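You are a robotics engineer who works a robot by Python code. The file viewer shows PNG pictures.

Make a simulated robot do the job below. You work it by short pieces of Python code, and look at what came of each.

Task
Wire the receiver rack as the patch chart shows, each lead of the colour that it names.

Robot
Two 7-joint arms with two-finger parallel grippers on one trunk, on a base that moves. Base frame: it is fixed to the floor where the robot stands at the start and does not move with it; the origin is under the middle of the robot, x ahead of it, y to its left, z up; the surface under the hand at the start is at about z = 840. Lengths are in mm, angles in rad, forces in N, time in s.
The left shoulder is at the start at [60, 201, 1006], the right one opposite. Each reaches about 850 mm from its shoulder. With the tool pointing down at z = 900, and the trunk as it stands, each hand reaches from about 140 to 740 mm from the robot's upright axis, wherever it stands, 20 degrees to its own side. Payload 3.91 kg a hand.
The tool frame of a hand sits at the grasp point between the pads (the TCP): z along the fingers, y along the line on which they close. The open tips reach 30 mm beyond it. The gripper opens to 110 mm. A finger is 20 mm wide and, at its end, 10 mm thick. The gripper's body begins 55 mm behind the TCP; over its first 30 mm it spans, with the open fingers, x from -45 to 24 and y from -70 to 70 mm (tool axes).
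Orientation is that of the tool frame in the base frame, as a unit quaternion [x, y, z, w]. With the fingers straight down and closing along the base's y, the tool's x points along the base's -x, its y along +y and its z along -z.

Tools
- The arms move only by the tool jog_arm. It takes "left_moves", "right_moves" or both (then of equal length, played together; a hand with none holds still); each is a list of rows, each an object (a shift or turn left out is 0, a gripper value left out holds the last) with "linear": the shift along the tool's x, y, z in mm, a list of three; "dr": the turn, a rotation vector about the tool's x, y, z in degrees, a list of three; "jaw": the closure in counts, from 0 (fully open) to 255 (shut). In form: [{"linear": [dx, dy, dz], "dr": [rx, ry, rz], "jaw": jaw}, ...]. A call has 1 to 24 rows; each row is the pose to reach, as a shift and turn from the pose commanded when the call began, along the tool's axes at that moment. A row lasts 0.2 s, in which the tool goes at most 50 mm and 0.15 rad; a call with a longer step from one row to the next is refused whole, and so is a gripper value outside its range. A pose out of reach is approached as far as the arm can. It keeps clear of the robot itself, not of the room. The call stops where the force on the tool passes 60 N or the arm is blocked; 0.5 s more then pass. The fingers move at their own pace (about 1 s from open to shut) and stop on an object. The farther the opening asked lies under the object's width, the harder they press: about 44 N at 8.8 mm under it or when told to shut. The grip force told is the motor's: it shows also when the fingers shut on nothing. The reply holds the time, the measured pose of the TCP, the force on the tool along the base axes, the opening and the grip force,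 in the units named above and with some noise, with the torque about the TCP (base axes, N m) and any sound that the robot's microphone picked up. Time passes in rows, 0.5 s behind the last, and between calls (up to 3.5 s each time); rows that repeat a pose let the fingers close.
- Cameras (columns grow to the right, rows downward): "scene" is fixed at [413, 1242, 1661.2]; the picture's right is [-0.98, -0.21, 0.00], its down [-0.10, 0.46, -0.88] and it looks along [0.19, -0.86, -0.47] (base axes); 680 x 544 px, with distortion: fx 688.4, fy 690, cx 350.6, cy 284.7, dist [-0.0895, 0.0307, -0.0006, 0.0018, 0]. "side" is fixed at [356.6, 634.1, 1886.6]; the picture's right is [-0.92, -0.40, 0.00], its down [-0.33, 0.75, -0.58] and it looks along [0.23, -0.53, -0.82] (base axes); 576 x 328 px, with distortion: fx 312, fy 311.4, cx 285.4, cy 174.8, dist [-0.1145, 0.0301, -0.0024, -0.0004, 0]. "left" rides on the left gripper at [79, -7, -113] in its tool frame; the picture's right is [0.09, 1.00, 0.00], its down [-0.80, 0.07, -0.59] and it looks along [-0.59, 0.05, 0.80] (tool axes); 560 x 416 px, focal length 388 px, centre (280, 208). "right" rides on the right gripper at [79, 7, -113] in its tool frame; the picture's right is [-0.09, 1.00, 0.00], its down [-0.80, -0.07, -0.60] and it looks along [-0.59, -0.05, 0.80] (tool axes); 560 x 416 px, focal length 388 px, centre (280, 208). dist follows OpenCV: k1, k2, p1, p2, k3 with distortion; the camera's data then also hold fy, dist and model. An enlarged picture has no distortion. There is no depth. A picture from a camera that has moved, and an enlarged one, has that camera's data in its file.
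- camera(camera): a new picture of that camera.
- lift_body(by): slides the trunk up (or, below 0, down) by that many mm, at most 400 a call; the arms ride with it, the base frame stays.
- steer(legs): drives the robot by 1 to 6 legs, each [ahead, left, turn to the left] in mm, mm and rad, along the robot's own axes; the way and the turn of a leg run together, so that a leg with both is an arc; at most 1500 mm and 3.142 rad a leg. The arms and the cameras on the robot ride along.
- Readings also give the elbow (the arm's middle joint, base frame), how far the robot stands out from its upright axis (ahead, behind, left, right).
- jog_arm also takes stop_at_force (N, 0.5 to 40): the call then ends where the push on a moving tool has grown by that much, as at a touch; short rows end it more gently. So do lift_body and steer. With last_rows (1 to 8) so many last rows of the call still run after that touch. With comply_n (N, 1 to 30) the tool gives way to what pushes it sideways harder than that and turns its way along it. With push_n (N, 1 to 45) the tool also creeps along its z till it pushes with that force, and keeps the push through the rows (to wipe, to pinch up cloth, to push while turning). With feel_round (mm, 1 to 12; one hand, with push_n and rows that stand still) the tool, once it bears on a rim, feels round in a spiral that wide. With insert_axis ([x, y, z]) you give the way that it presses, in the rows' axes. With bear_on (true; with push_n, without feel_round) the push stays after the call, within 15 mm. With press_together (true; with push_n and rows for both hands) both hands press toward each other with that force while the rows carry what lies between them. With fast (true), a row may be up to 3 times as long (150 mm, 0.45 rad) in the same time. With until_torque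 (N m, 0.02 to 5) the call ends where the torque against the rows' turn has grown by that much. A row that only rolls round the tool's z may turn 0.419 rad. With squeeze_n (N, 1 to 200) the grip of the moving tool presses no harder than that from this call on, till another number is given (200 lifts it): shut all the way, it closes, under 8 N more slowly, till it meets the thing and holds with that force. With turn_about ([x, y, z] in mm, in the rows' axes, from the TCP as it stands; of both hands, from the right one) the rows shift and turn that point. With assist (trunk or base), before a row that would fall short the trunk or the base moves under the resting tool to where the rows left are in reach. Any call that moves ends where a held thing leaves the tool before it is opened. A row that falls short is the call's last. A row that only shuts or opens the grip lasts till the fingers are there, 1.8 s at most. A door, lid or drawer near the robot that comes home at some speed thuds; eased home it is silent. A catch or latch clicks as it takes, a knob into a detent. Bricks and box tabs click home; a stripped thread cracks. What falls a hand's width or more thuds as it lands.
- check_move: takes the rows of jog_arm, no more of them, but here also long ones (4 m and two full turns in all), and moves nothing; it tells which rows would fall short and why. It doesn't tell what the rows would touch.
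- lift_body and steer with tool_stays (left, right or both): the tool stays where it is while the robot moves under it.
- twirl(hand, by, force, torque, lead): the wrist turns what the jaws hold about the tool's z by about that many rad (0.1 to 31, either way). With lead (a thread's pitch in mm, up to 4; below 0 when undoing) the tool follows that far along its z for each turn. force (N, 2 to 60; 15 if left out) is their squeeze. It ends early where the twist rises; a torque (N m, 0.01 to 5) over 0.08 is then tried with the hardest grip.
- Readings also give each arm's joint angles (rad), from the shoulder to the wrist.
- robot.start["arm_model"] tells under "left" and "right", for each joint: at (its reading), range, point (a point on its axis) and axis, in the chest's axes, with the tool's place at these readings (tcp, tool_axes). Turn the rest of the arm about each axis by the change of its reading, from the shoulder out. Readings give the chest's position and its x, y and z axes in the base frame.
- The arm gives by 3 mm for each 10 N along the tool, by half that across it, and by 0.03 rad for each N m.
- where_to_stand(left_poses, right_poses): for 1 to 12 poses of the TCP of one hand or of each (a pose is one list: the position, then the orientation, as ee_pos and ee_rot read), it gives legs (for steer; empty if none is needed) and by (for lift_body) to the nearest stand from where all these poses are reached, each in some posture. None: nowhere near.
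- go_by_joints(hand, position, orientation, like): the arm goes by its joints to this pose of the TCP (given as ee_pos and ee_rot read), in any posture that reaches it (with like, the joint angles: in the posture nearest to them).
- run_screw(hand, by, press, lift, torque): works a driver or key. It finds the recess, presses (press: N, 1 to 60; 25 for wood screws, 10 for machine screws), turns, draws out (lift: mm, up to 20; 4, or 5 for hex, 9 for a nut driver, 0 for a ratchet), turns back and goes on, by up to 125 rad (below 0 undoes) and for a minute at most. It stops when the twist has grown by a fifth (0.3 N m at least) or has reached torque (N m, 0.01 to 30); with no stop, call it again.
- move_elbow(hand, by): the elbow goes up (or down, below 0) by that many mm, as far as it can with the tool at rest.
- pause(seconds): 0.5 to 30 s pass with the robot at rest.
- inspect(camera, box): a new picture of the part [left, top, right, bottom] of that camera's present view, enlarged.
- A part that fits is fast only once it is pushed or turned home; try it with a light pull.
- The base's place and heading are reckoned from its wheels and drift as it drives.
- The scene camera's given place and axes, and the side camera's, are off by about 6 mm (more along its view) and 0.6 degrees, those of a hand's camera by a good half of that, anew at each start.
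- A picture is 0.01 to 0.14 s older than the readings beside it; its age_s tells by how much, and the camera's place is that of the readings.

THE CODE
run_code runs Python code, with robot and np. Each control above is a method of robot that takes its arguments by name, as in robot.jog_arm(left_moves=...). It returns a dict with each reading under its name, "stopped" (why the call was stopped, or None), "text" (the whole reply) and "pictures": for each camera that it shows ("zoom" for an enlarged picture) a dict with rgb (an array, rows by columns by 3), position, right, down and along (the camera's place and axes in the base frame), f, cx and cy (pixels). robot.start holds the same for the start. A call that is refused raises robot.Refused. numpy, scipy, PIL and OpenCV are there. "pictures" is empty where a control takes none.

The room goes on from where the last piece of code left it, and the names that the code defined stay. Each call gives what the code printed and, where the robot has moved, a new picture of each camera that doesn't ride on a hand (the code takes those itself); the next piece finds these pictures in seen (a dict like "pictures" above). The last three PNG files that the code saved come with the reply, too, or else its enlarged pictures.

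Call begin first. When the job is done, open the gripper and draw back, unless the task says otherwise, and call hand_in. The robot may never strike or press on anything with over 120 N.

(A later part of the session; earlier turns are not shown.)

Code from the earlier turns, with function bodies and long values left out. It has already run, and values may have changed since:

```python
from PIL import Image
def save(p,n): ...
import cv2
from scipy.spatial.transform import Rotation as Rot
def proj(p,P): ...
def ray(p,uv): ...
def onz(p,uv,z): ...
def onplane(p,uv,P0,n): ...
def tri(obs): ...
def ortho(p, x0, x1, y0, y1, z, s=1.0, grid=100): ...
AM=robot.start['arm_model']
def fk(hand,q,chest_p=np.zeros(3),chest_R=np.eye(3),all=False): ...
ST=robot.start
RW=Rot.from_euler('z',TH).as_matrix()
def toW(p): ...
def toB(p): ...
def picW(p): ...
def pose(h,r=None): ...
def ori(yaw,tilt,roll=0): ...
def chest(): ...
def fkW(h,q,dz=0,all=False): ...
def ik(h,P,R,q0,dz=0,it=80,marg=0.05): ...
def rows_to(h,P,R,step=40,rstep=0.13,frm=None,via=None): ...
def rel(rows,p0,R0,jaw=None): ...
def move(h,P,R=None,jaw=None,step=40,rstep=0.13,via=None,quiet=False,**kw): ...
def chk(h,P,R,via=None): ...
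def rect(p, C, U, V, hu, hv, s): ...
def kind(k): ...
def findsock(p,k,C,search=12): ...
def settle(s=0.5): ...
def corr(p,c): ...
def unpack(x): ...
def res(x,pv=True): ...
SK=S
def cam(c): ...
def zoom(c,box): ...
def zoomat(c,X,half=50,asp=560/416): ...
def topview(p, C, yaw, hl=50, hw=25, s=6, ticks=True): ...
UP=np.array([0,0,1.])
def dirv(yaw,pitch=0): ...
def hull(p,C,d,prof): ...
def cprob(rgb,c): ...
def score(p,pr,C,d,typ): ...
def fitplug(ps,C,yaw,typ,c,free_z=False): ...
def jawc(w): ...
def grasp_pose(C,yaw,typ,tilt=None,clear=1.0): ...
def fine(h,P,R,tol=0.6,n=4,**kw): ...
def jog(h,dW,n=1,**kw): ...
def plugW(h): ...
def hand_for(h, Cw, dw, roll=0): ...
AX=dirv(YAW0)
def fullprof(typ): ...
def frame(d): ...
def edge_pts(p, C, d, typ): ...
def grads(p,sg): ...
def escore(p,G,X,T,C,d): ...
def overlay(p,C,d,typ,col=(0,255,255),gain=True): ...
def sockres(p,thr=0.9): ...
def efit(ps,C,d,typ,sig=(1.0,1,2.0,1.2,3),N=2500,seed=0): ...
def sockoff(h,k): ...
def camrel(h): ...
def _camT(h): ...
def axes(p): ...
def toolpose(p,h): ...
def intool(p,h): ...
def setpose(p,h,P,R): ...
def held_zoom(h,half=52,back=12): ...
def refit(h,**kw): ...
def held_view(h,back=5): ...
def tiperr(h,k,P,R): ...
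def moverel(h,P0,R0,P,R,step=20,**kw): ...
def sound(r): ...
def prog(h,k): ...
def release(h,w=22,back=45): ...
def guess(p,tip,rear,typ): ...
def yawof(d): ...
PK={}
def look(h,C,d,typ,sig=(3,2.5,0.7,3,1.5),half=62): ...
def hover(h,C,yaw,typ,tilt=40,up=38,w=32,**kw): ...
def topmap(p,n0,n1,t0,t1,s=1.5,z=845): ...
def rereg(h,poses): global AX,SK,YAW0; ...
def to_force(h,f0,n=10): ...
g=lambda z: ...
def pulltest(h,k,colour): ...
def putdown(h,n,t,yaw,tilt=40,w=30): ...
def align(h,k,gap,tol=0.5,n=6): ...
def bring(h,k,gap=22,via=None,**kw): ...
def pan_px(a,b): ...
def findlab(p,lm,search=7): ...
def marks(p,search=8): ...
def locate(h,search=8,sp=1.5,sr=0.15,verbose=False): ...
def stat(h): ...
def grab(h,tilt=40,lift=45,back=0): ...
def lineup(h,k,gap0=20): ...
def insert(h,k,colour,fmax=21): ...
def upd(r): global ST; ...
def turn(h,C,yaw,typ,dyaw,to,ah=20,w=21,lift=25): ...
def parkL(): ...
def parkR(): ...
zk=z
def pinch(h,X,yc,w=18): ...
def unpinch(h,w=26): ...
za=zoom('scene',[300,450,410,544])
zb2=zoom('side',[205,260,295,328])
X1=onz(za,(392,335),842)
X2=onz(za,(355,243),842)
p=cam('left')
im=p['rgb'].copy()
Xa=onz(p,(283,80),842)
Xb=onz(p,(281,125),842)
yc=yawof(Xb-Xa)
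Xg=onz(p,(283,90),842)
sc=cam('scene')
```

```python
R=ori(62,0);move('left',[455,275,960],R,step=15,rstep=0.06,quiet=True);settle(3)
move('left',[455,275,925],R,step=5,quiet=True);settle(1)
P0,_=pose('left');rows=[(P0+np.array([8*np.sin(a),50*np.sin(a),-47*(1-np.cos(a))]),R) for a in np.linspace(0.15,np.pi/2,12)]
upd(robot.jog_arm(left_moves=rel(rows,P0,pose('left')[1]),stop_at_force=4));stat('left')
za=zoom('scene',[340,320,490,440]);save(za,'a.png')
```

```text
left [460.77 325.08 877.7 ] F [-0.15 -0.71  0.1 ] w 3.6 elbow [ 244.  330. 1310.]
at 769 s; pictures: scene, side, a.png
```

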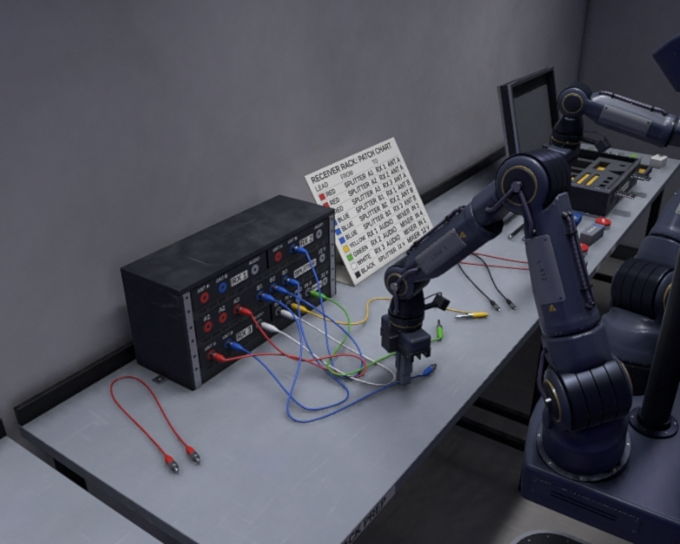

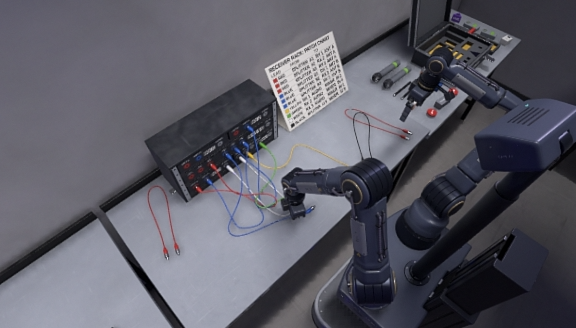

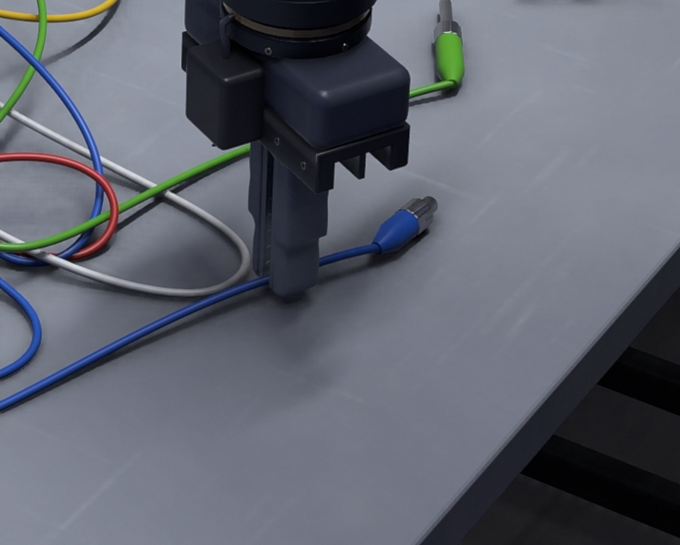

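```python
jog('left',[0,0,-8],n=8,stop_at_force=2.5);jog('left',[0,0,1]);jog('left',[0,0,0],jaw=jawc(16),hold=2,squeeze_n=200);settle(2)
a=zoom('scene',[340,320,490,440]);jog('left',[0,0,75],n=6);settle(2);b=zoom('scene',[340,320,490,440]);settle(8);c=zoom('scene',[340,320,490,440])
Image.fromarray(np.hstack([cv2.resize(x['rgb'],(400,320)) for x in(a,b,c)])).save('a.png')
```

```text
at 786 s; pictures: scene, side, a.png
```

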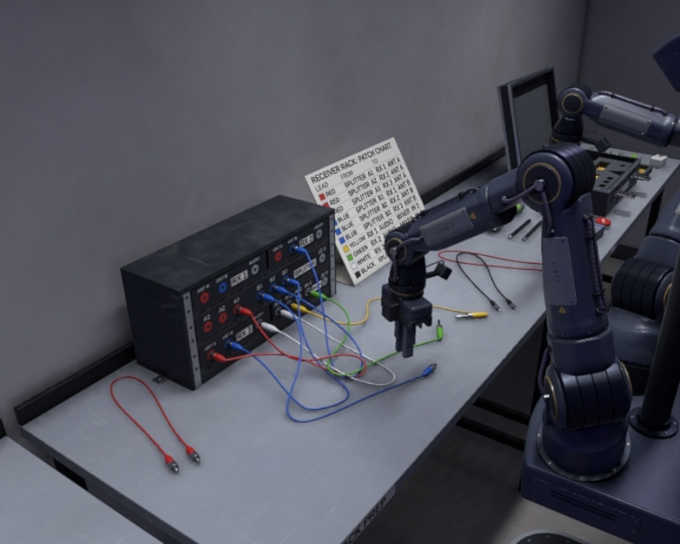

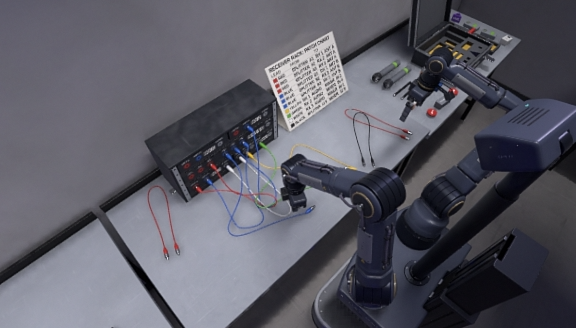

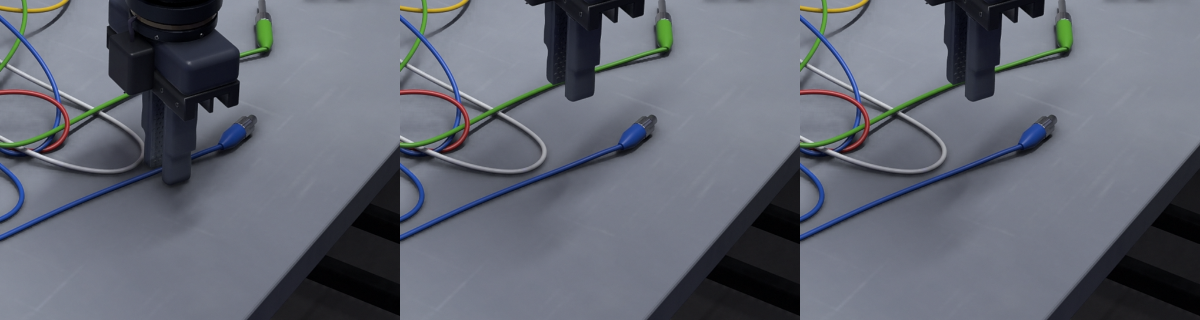

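```python
jog('left',[0,0,150],n=4)
def parkL():
    c=chest()[0];return move('left',[c[0]+60,c[1]+590,1100],ori(75,0),quiet=True,via=[(np.array([c[0]+330,c[1]+430,1120.]),ori(40,0))])
parkL();upd(robot.steer(legs=[[62,48,0]]));print(chest()[0])
move('right',[460,-15,960],ori(38,0),jaw=0,quiet=True);p=cam('right');stat('right');print(ST['right_joint angles']);save(p,'a.png')
```

```text
[  98.91  228.49 1010.1 ]
right [461.24 -12.96 959.5 ] F [0.11 0.26 1.4 ] w 109.5 elbow [ 224. -200. 1252.]
[-2.026, -0.442, -1.716, 2.042, -0.81, 1.29, 0.003]
at 795 s; pictures: scene, side, a.png
```

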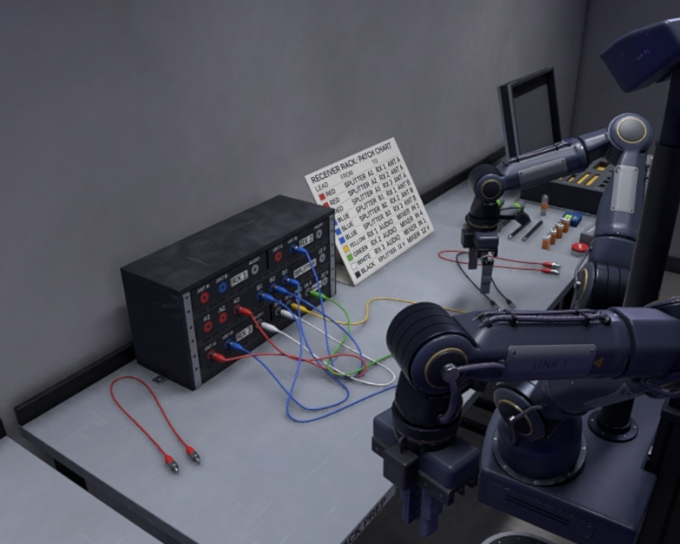

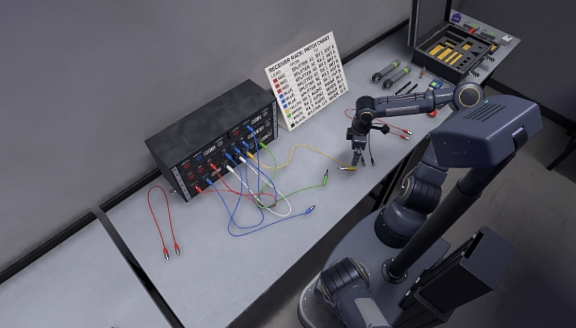

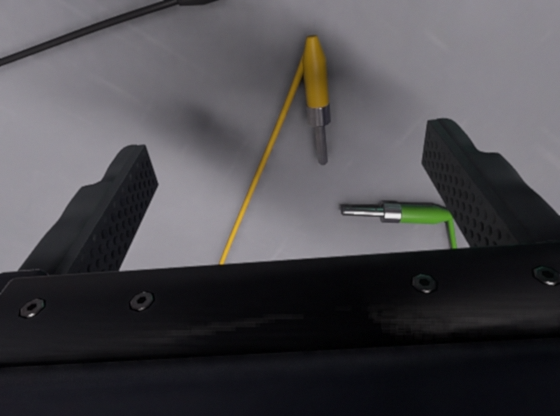

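```python
C,yaw=guess(p,(322,163),(311,36),'jack')
def rejoint(h,P,R,like):
    q,ok=ik(h,np.array(P,float),R,like);print(ok,q)
    r=upd(robot.go_by_joints(hand=h,position=[float(v) for v in toB(P)],orientation=[float(v) for v in Rot.from_matrix(RW@R).as_quat()],like=[float(v) for v in q]));print(ST[h+'_joint angles']);stat(h)
move('right',[500,-40,1090],ori(38,0),quiet=True)
rejoint('right',[510,-40,1090],ori(38,0),[0,0.3,0,1.6,-0.3,1.4,-0.5])
```

```text
guess [468.22  16.09 846.6 ] 40.6 len 78.7 81
True [-0.06  0.12  0.03  1.59 -0.35  1.47 -0.53]
[-0.077, 0.119, 0.014, 1.59, -0.351, 1.473, -0.525]
right [ 510.45  -39.99 1090.3 ] F [0.63 0.04 0.3 ] w 109.5 elbow [ 203.  -85. 1328.]
at 801 s; pictures: scene, side
```

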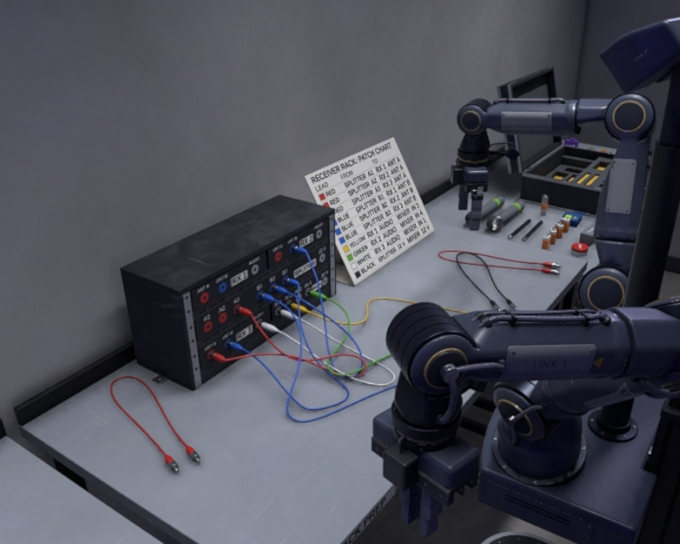

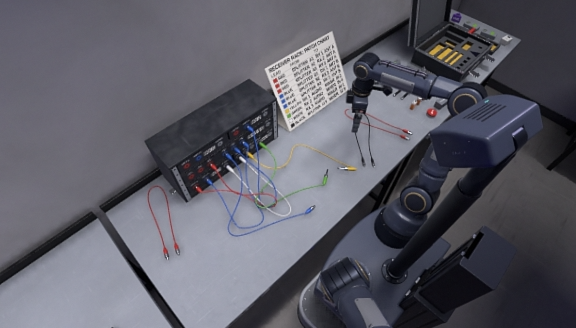

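```python
tail=C-51*dirv(yaw);y2=75;to=tail+(51-1)*dirv(y2)
im=turn('right',C,yaw,'jack',y2-yaw,to[:2],ah=18,w=20,lift=8)
C=to+1*dirv(y2);C[2]=846.6
Image.fromarray(np.vstack([im,hover('right',C,y2,'jack',w=26)])).save('a.png')
```

```text
right at [464.03  12.43 911.8 ] err [ 2.72  2.26 -0.8 ] rot err 0.35 F [ 0.67 -0.05  0.  ] w 19.6
efit d(along,side,up,yaw,pitch) [ 0.96  1.3   0.07  0.27 -0.68] score 0.33
plug [468.05  17.77 846.45] 40.8
touch [-2.16 -0.75  4.25]
right [464.21  15.2  884.3 ] F [-1.04  0.44 -0.6 ] w 12.2 elbow [ 269.  -75. 1315.]
right [443.02  32.42 874.  ] F [-0.78 -0.21  1.2 ] w 12.2 elbow [ 268.  -79. 1311.]
right at [431.3  -10.39 904.3 ] err [ 0.01 -0.03 -3.71] rot err 0.55 F [-0.74 -0.3   0.7 ] w 26.0
efit d(along,side,up,yaw,pitch) [ 1.47  0.45 -0.28 -1.12 -1.03] score 0.35
plug [442.96  33.62 846.  ] 73.9
at 817 s; pictures: scene, side, a.png
```

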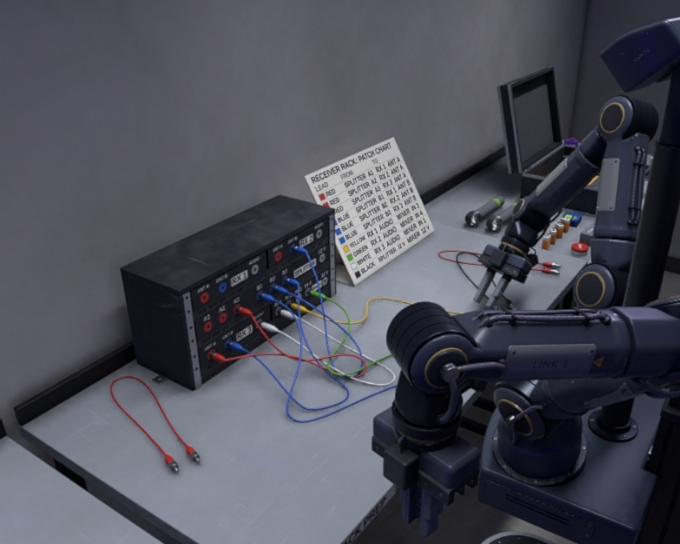

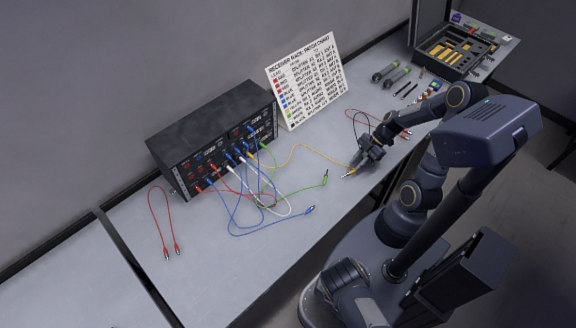

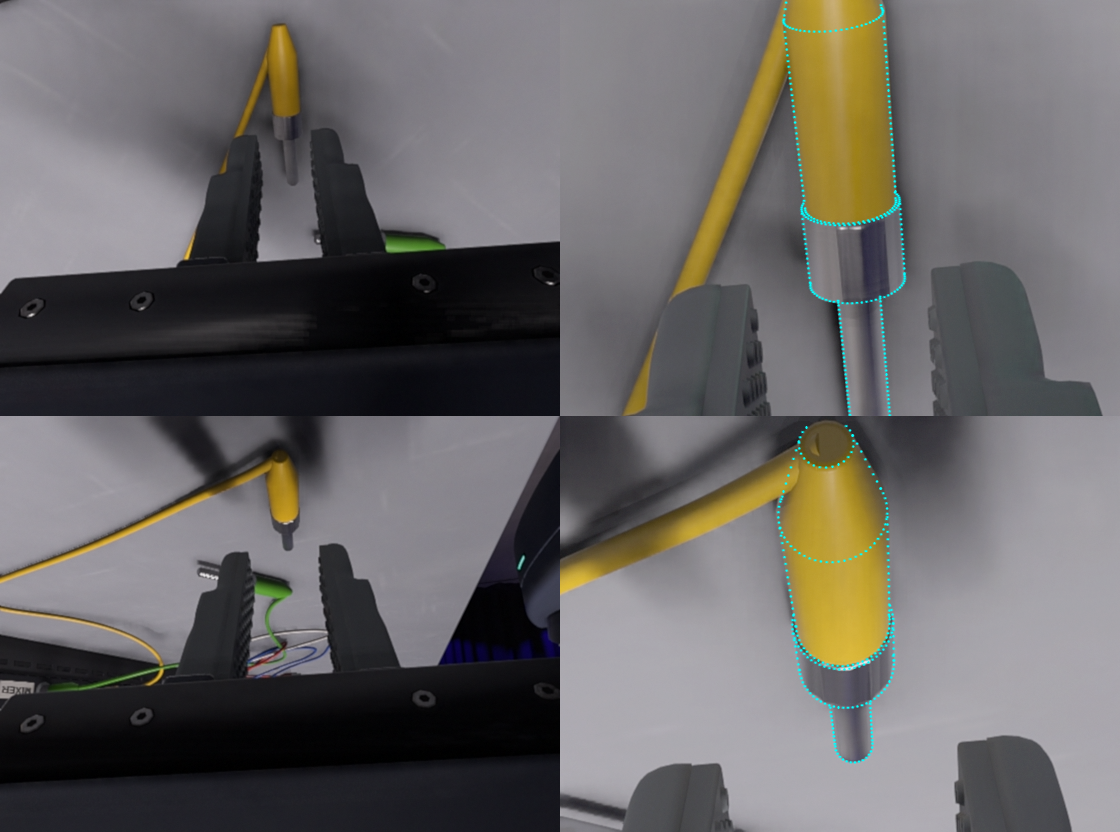

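```python
if grab('right',lift=130):
    move('right',[520,150,1110],ori(35,40),step=20,quiet=True)
    move('right',[600,370,1080],ori(0,40),step=20,quiet=True);stat('right')
    P,R=hand_for('right',SK['R1U']+2*AX,AX);print(chk('right',P,R))
    bring('right','R1U',gap=45);lineup('right','R1U');stat('right')
```

```text
touch [ 0.39 -0.58  0.89]
right [430.71  -2.54 999.  ] F [-0.62  0.72 -0.1 ] w 11.9 elbow [ 141.  -82. 1329.]
right at [ 523.05  151.47 1111.8 ] err [3.05 1.47 1.8 ] rot err 0.22 F [-0.07 -0.35 -0.7 ] w 11.9
right [ 598.79  370.27 1079.8 ] F [ 0.5   0.09 -0.5 ] w 11.9 elbow [ 362.   78. 1274.]
every row is in reach
right at [ 684.67  372.08 1049.9 ] err [ 2.2  -1.25  2.12] rot err 0.24 F [-0.26  0.65 -0.2 ] w 11.9
efit d(along,side,up,yaw,pitch) [ 0.25 -0.07 -0.86 -0.37  0.53] score 0.24
locate ['R1B', 'R2A', 'A1', 'A2', 'IN3', 'lR1B', 'lR2A', 'lR2B', 'lA1', 'lA2', 'lA3', 'lB2', 'lB3', 'lR3B', 'lR3U', 'lIN3', 'lSPa'] shift [-0.07 -0.   -0.93] [0.07 0.04 0.06] rms 0.04
  tip [-4.37 -0.17  0.17  0.14 -0.34] sockets 14 tries 2
right [ 721.98  372.91 1049.5 ] F [-0.22  0.56  0.5 ] w 11.9 elbow [ 416.  112. 1218.]
at 837 s; pictures: scene, side, a.png
```

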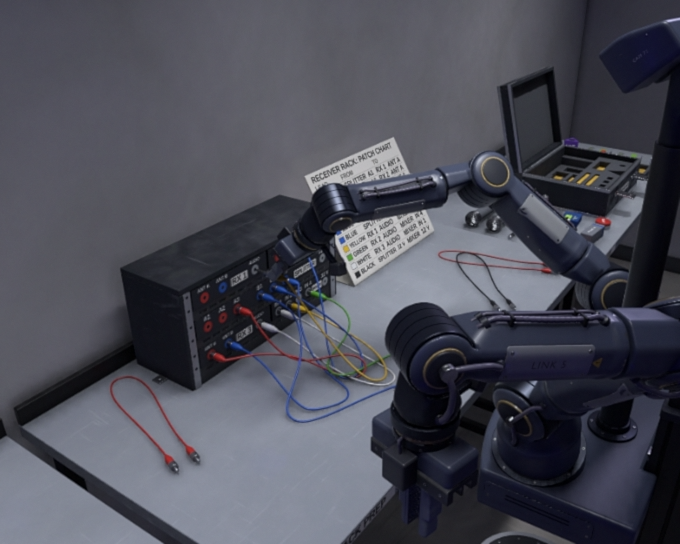

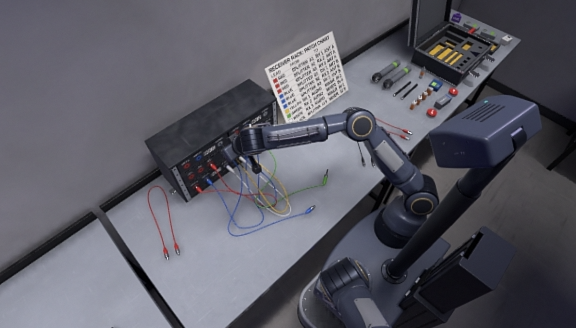

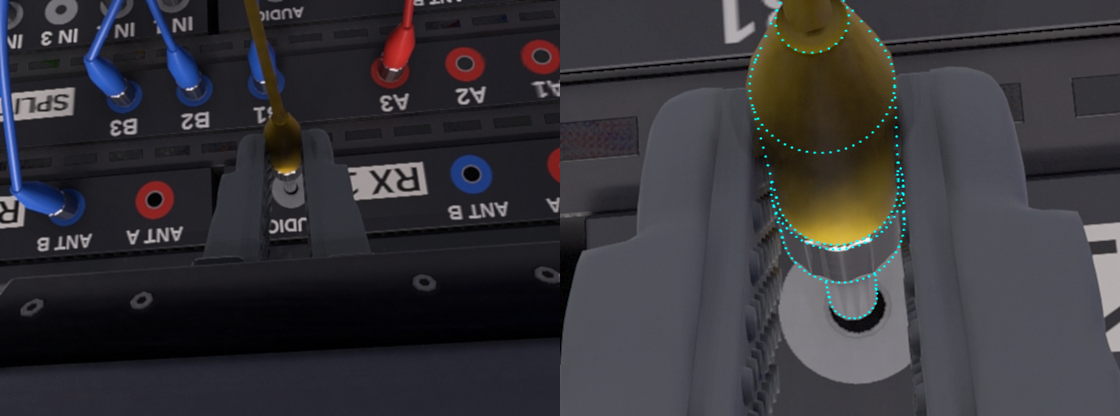

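```python
if insert('right','R1U','yellow'):
    release('right',w=24);move('right',[560,200,1130],ori(20,25),quiet=True);move('right',[470,-110,1010],ori(100,20),quiet=True)
    C,yaw=guess(zk,(405,249),(287,46),'dc');P,R=grasp_pose(C,yaw,'dc');t=chk('right',P,R);print(t)
    if t.startswith('every'):Image.fromarray(hover('right',C,yaw,'dc',w=24)).save('a.png');stat('right');print(ST['right_joint angles'])
```

```text
depth [ 3.05  0.06 -0.13  0.22 -0.27] 12 F [0.16 1.47 0.5 ] M [0.03 0.01 0.08] []
  depth [29.4   0.27 -0.15 -0.07 -0.91] 10 F [-6.91  0.01  0.5 ] M [-0.02  0.06  0.01] ['heard: snap']
  depth [29.37  0.29  0.01  0.26 -0.27] 10 F [ 2.25  3.5  -1.  ] M [0.09 0.01 0.15] []
right [ 727.65  371.43 1084.1 ] F [-0.    0.54  0.  ] w 24.2 elbow [ 409.  121. 1222.]
right at [ 563.35  198.27 1128.7 ] err [ 3.35 -1.73 -1.3 ] rot err 0.45 F [ 0.13 -0.06  0.2 ] w 24.2
right at [ 464.62 -108.34 1010.9 ] err [-5.38  1.66  0.9 ] rot err 0.30 F [ 0.43  0.28 -0.1 ] w 24.2
guess [392.96 -83.59 845.6 ] 136.5 len 49.9 51.7
every row is in reach
right at [ 426.02 -112.39  908.3 ] err [ 3.28 -0.56  0.29] rot err 0.37 F [0.65 0.26 0.3 ] w 24.2
efit d(along,side,up,yaw,pitch) [ 0.52 -0.24  0.19  0.33 -0.66] score 0.38
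plug [392.68 -83.14 845.58] 136.9
right [ 426.02 -112.39  908.3 ] F [0.65 0.26 0.3 ] w 24.2 elbow [ 258. -203. 1235.]
[0.97, 0.529, 0.634, 1.693, -0.307, 1.545, -2.525]
at 859 s; pictures: scene, side, a.png
```

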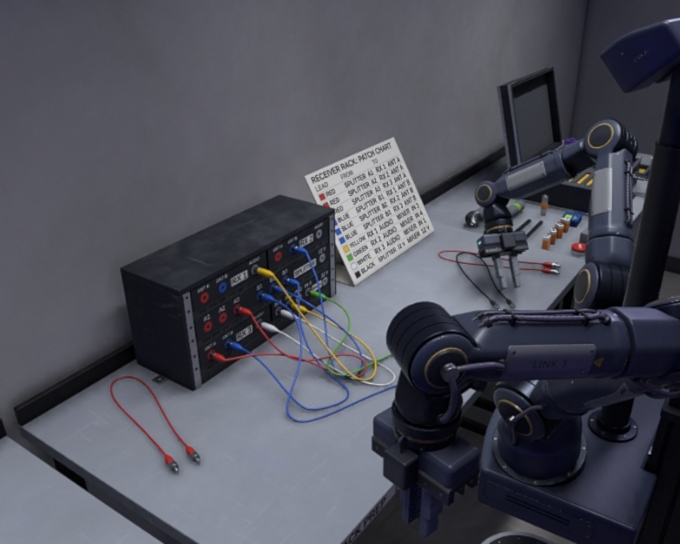

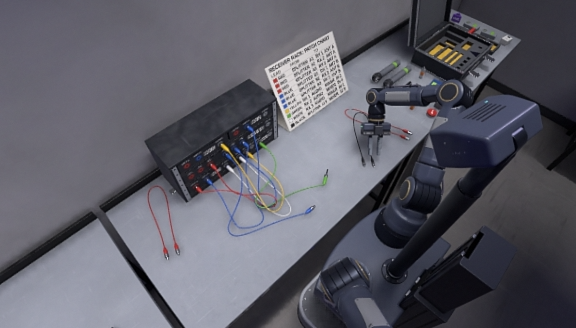

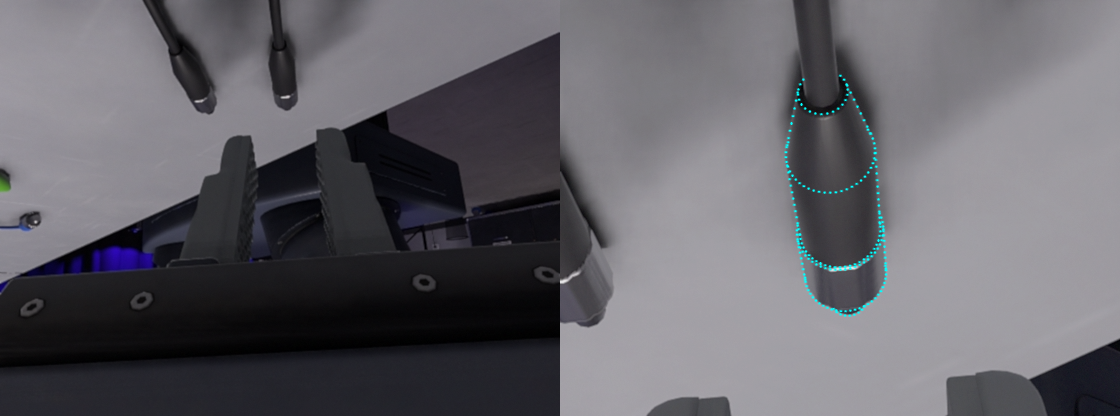

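```python
def sideview():return cv2.resize(zoom('side',[270,80,440,230])['rgb'],None,fx=1,fy=1)
if grab('right',lift=110):
    move('right',[540,-60,1000],ori(110,40),step=15,rstep=0.06,quiet=True);a=sideview()
    move('right',[600,30,990],ori(60,40),step=15,rstep=0.06,quiet=True);b=sideview()
    Image.fromarray(np.hstack([a,b])).save('a.png')
```

```text
touch [-0.46  0.53  0.61]
right [ 416.74 -106.76  981.5 ] F [ 0.28 -0.43  0.1 ] w 10.5 elbow [ 233. -173. 1270.]
right at [601.86  32.21 991.5 ] err [1.86 2.21 1.5 ] rot err 0.63 F [ 0.22 -0.02  0.1 ] w 10.5
at 875 s; pictures: scene, side, a.png
```

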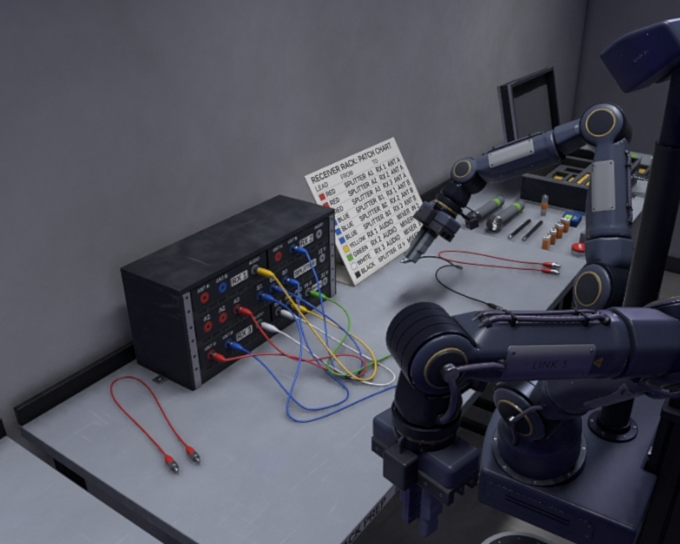

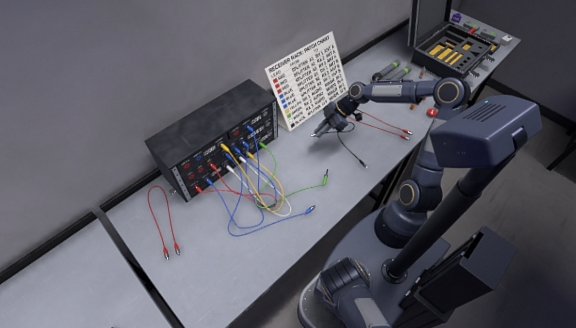

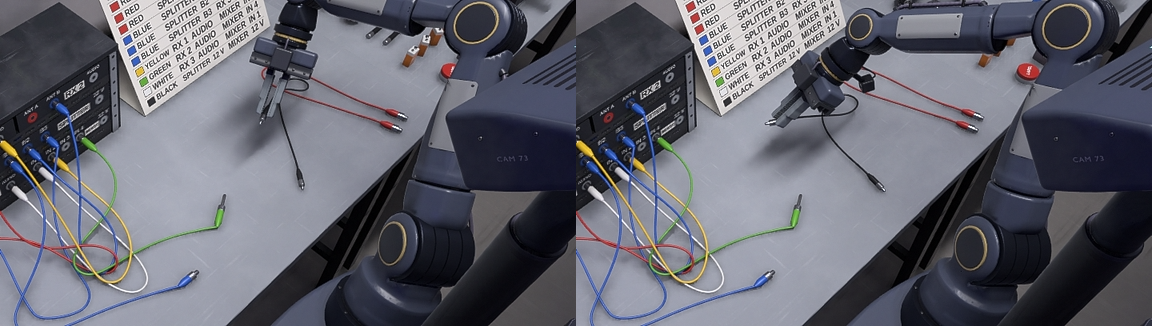

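```python
move('right',[660,110,960],ori(15,40),step=15,rstep=0.06,quiet=True);bring('right','M12',gap=45);lineup('right','M12');stat('right')
```

```text
efit d(along,side,up,yaw,pitch) [-0.62  0.09 -0.38  0.25 -0.65] score 0.29
locate ['IN3', 'lIN3', 'lIN4'] shift [-0.19  0.3  -0.84] [ 0.01 -0.    0.01] rms 0.04
  tip [-3.72  0.26  0.41  0.27  0.05] sockets 3 tries 3
right [743.58 135.52 920.1 ] F [-0.19  0.46 -1.  ] w 10.5 elbow [ 362.  116. 1266.]
at 887 s; pictures: scene, side, a.png
```

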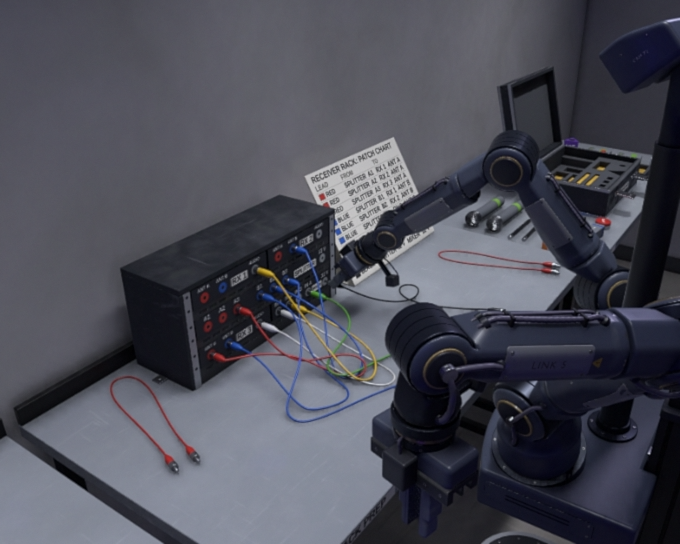

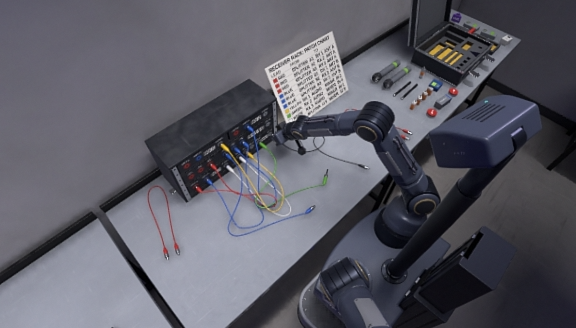

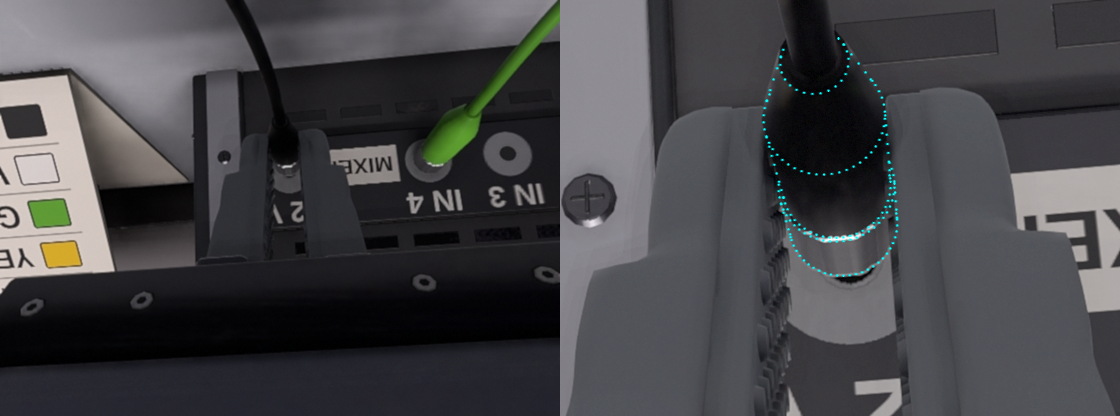

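```python
if insert('right','M12','black'):
    release('right',w=20);move('right',[620,60,1030],ori(10,25),quiet=True)
    move('right',[450,-30,990],ori(100,0),jaw=0,quiet=True);p=cam('right');save(p,'a.png');print(ST['right_joint angles'])
```

```text
depth [ 1.24  0.38 -0.07  0.56 -0.03] 3 F [-3.41  3.37 -0.5 ] M [0.1  0.08 0.15] []
  depth [ 8.61  0.49  0.12  0.59 -0.2 ] 3 F [-5.09  1.93  3.5 ] M [-0.01  0.01  0.04] ['heard: snap']
  depth [8.42 0.43 0.1  0.42 0.04] 3 F [2.92 3.98 1.3 ] M [ 0.09 -0.08  0.17] []
right [725.93 133.56 952.3 ] F [-0.17  0.69  0.1 ] w 20.1 elbow [ 332.  111. 1285.]
[-0.431, 0.028, -0.421, 2.018, -0.374, 1.127, -1.564]
at 910 s; pictures: scene, side, a.png
```

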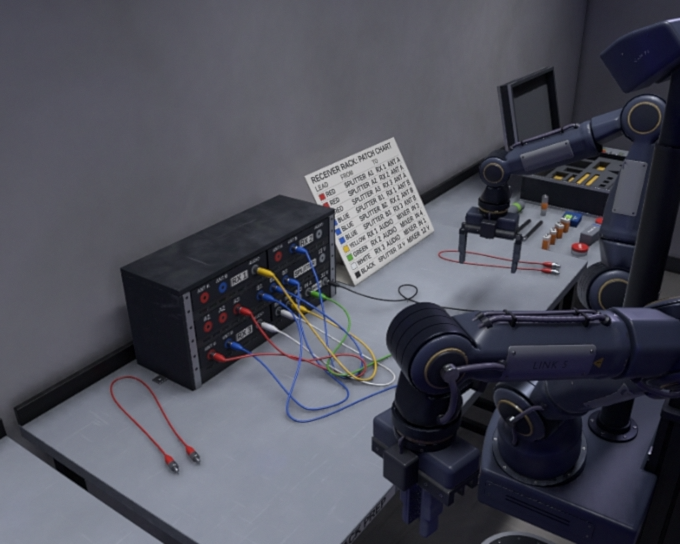

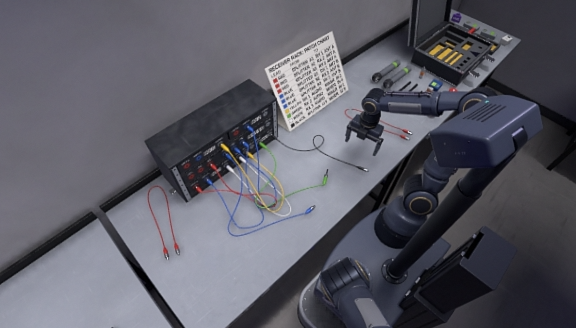

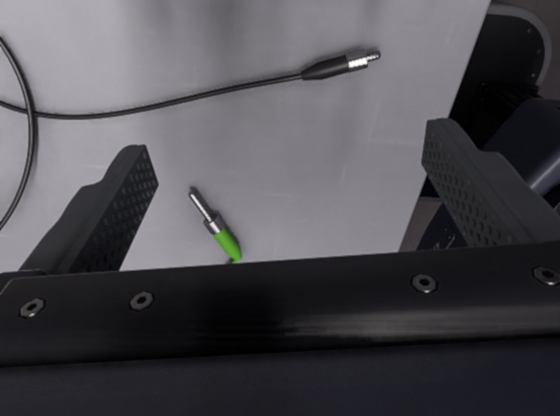

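```python
C,yaw=guess(p,(380,55),(301,76),'dc')
def options(h,P,R):
    out=[]
    for j7 in[-2.7,0,2.7]:
        for j1,j3 in[(0,0),(0.8,0.6),(-0.6,-0.6),(1.2,0),(-0.8,0.6),(0.6,-0.6)]:
            q,ok=ik(h,P,R,[j1,0.7,j3,1.5,0,1.3,j7])
            if ok:
                rg=np.array(AM[h]['range']);out.append((round(float(np.minimum(q-rg[:,0],rg[:,1]-q).min()),2),q,fkW(h,q,0,True)[2][3].round()))
    out.sort(key=lambda o:-o[0]);return out
for tl in(40,32):
    P,R=grasp_pose(C,yaw,'dc',tl);o=options('right',P,R)
    for s in(-1,1):print(tl,[x for x in o if x[1][6]*s>0][:1])
P,R=grasp_pose(C,yaw,'dc');print(chk('right',P,R))
```

```text
guess [398.1 -41.1 845.6] -160.4 len 51.2 51.7
40 [(0.26, array([ 0.61,  0.82,  0.81,  1.84, -0.83,  1.7 , -2.74]), array([ 363., -181., 1178.]))]
40 [(0.64, array([-0.82,  1.25, -1.36,  1.84,  0.41,  1.37,  2.2 ]), array([ 378.,  214., 1191.]))]
32 [(0.22, array([ 0.64,  0.71,  0.8 ,  1.93, -0.83,  1.55, -2.78]), array([ 337., -180., 1206.]))]
32 [(0.72, array([-0.86,  1.15, -1.38,  1.93,  0.44,  1.25,  2.18]), array([ 361.,  203., 1219.]))]
every row is in reach
at 910 s; pictures: scene, side
```

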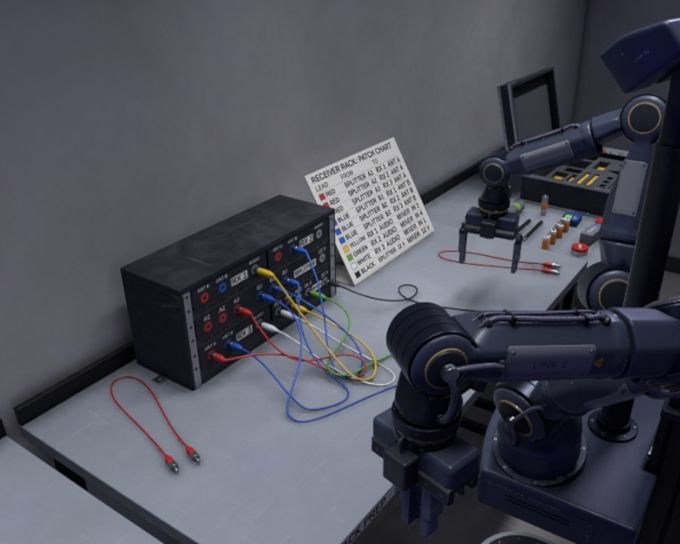

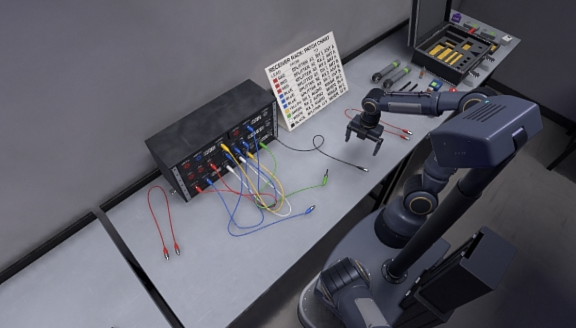

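```python
P,R=grasp_pose(C,yaw,'dc');move('right',P+110*UP,R,jaw=jawc(24),rstep=0.08);print(ST['right_joint angles'])
Image.fromarray(hover('right',C,yaw,'dc',w=24)).save('a.png');stat('right');print(ST['right_joint angles'])
```

```text
right at [429.92 -29.93 981.  ] err [0.69 0.07 0.99] rot err 0.57 F [-0.52 -0.32 -0.7 ] w 24.3
[0.279, 0.463, 0.459, 1.765, -0.532, 1.798, -3.012]
efit d(along,side,up,yaw,pitch) [ 0.41 -0.88 -0.59  0.48  0.05] score 0.34
plug [397.47 -40.54 845.03] -159.9
right [436.98 -27.4  906.8 ] F [-0.09 -0.58 -0.5 ] w 24.3 elbow [ 349. -118. 1251.]
[0.298, 0.616, 0.415, 1.808, -0.613, 1.623, -2.962]
at 916 s; pictures: scene, side, a.png
```

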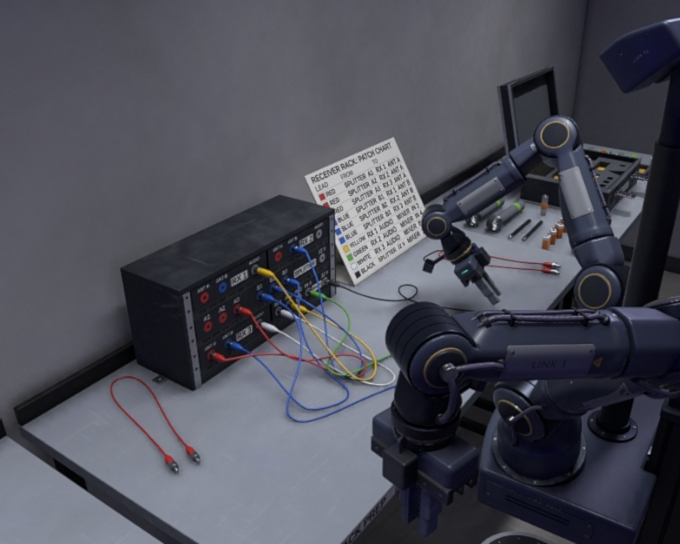

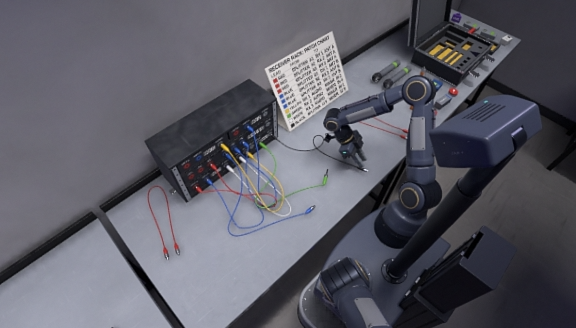

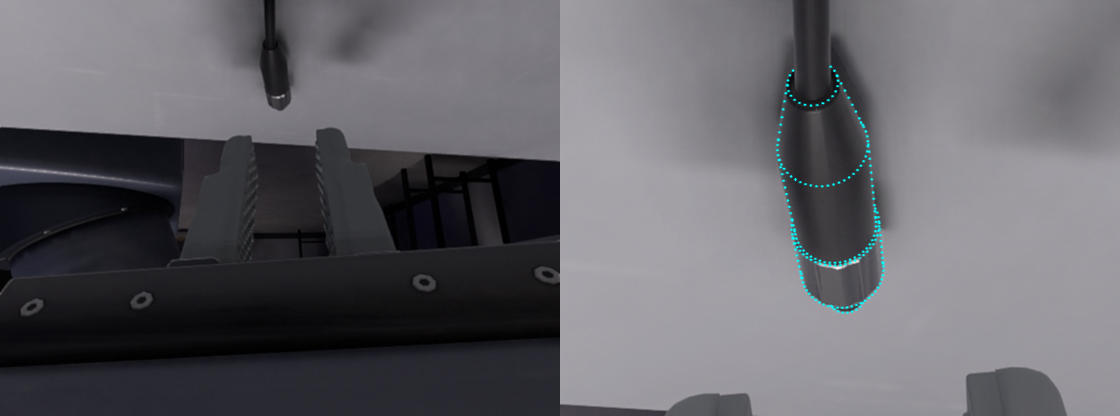

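```python
if grab('right',lift=130):
    move('right',[480,40,1010],ori(130,40),step=15,rstep=0.08,quiet=True)
    move('right',[560,110,1020],ori(60,40),step=15,rstep=0.08,quiet=True);a=sideview()
    move('right',[640,135,1000],ori(5,40),step=15,rstep=0.08,quiet=True)
    bring('right','S12',gap=45);lineup('right','S12');stat('right')
```

```text
touch [ 0.85  1.19 -0.14]
right [ 427.95  -29.32 1001.4 ] F [ 0.65 -0.28 -0.3 ] w 10.2 elbow [ 301. -120. 1282.]
efit d(along,side,up,yaw,pitch) [-0.05 -0.02 -1.06  0.47 -1.5 ] score 0.26
locate ['IN3', 'lIN2', 'lIN3', 'lIN4', 'lSPa', 'lSPb', 'lMIX'] shift [-1.16 -0.28  0.15] [0.01 0.09 0.06] rms 0.03
  tip [-3.39  0.25  0.03 -0.07 -0.2 ] sockets 6 tries 3
right [743.12 143.85 986.1 ] F [ 0.35 -0.61  0.5 ] w 10.2 elbow [ 342.   80. 1291.]
at 942 s; pictures: scene, side, a.png
```

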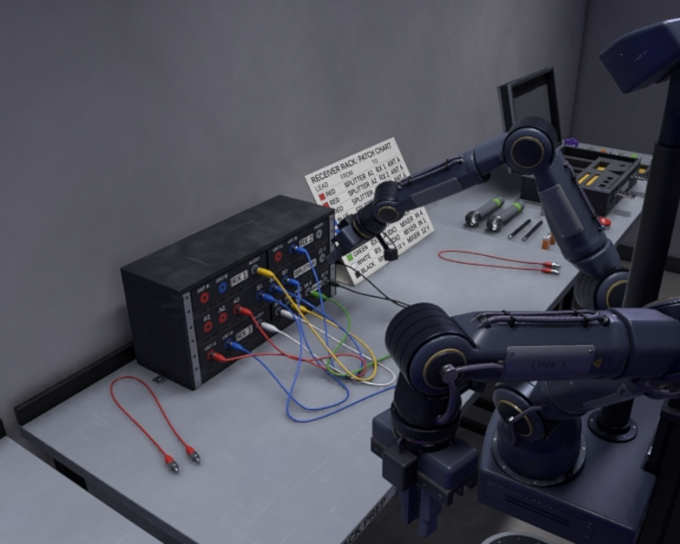

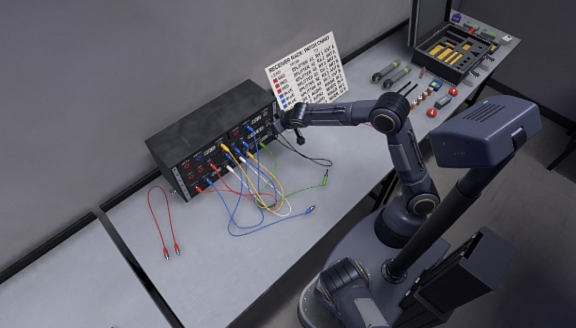

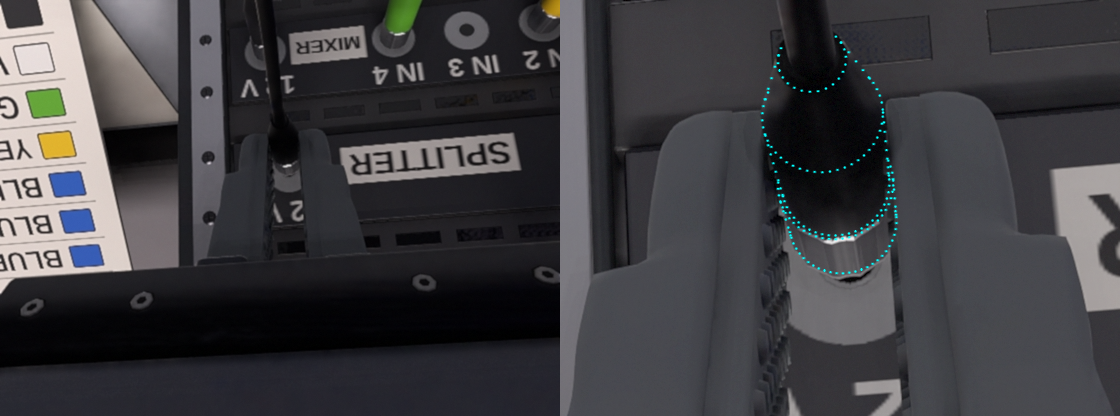

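```python
if insert('right','S12','black'):
    release('right',w=20);move('right',[600,120,1070],ori(-10,25),quiet=True)
    move('right',[490,140,980],ori(-55,3),jaw=0,quiet=True);p=cam('right');save(p,'a.png');print(ST['right_joint angles'])
```

```text
depth [ 1.76  0.17 -0.85  0.02 -0.4 ] 6 F [-2.05  1.33 -0.9 ] M [0.04 0.06 0.06] []
  depth [ 9.95  0.32 -0.94  0.03 -1.41] 5 F [-6.98  0.2   0.6 ] M [-0.01  0.13  0.05] ['heard: snap']
  depth [ 9.86  0.34 -0.8  -0.15 -0.11] 5 F [ 2.21 -1.48  1.3 ] M [-0.06 -0.14 -0.04] []
right [ 728.03  143.58 1018.3 ] F [ 0.26 -0.65  1.  ] w 20.2 elbow [ 322.   70. 1303.]
right at [ 598.31  117.6  1071.8 ] err [-1.69 -2.4   1.8 ] rot err 0.26 F [0.68 0.71 0.4 ] w 20.2
right at [489.43 143.38 977.9 ] err [-0.57  3.38 -2.1 ] rot err 0.40 F [-1.04 -0.1   0.  ] w 109.5
[-1.011, 0.433, -0.658, 1.876, -0.127, 1.042, 1.415]
at 957 s; pictures: scene, side, a.png
```

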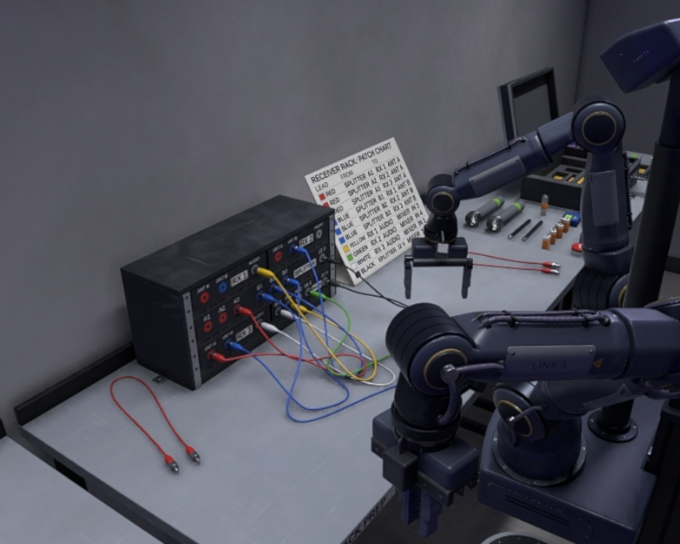

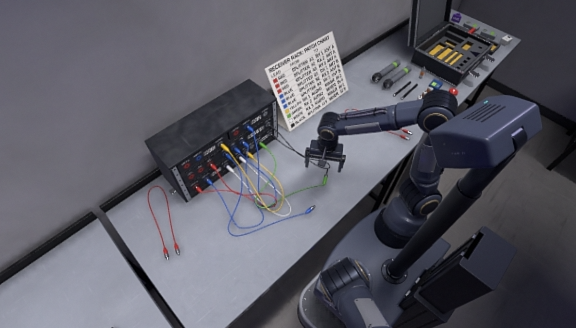

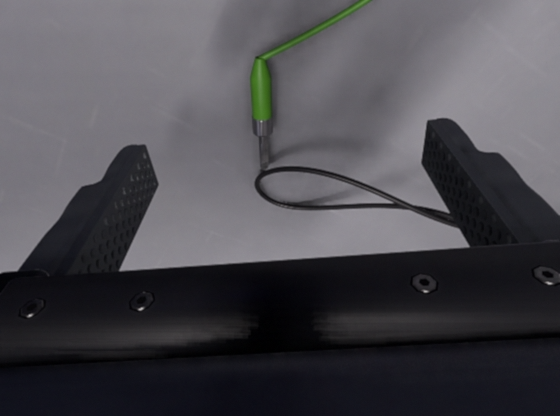

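```python
C,yaw=guess(p,(265,168),(259,58),'jack');P,R=grasp_pose(C,yaw,'jack');t=chk('right',P,R);print(t)
if t.startswith('every'):
    im=hover('right',C,yaw,'jack',w=26);Image.fromarray(im).save('b.png')
    if np.linalg.norm(PK['right']['C']-C)<5 and grab('right',back=30,lift=120):
        move('right',[600,160,1055],ori(-10,40),step=20,quiet=True,stop_at_force=4);stat('right')
save(zoom('side',[180,110,370,250]),'a.png')
```

```text
guess [500.04  97.49 846.6 ] -59.3 len 78.8 81
every row is in reach
efit d(along,side,up,yaw,pitch) [-0.09 -0.7  -0.15 -0.92 -0.73] score 0.31
plug [499.14  97.06 846.22] -60.2
touch [-0.32  1.68  1.57]
right [467.71 155.21 996.9 ] F [ 0.22 -0.02  0.1 ] w 12.4 elbow [ 168.  154. 1323.]
right [ 601.01  160.85 1055.  ] F [-0.26  0.11  0.5 ] w 12.4 elbow [ 219.   51. 1340.]
at 979 s; pictures: scene, side, b.png, a.png
```

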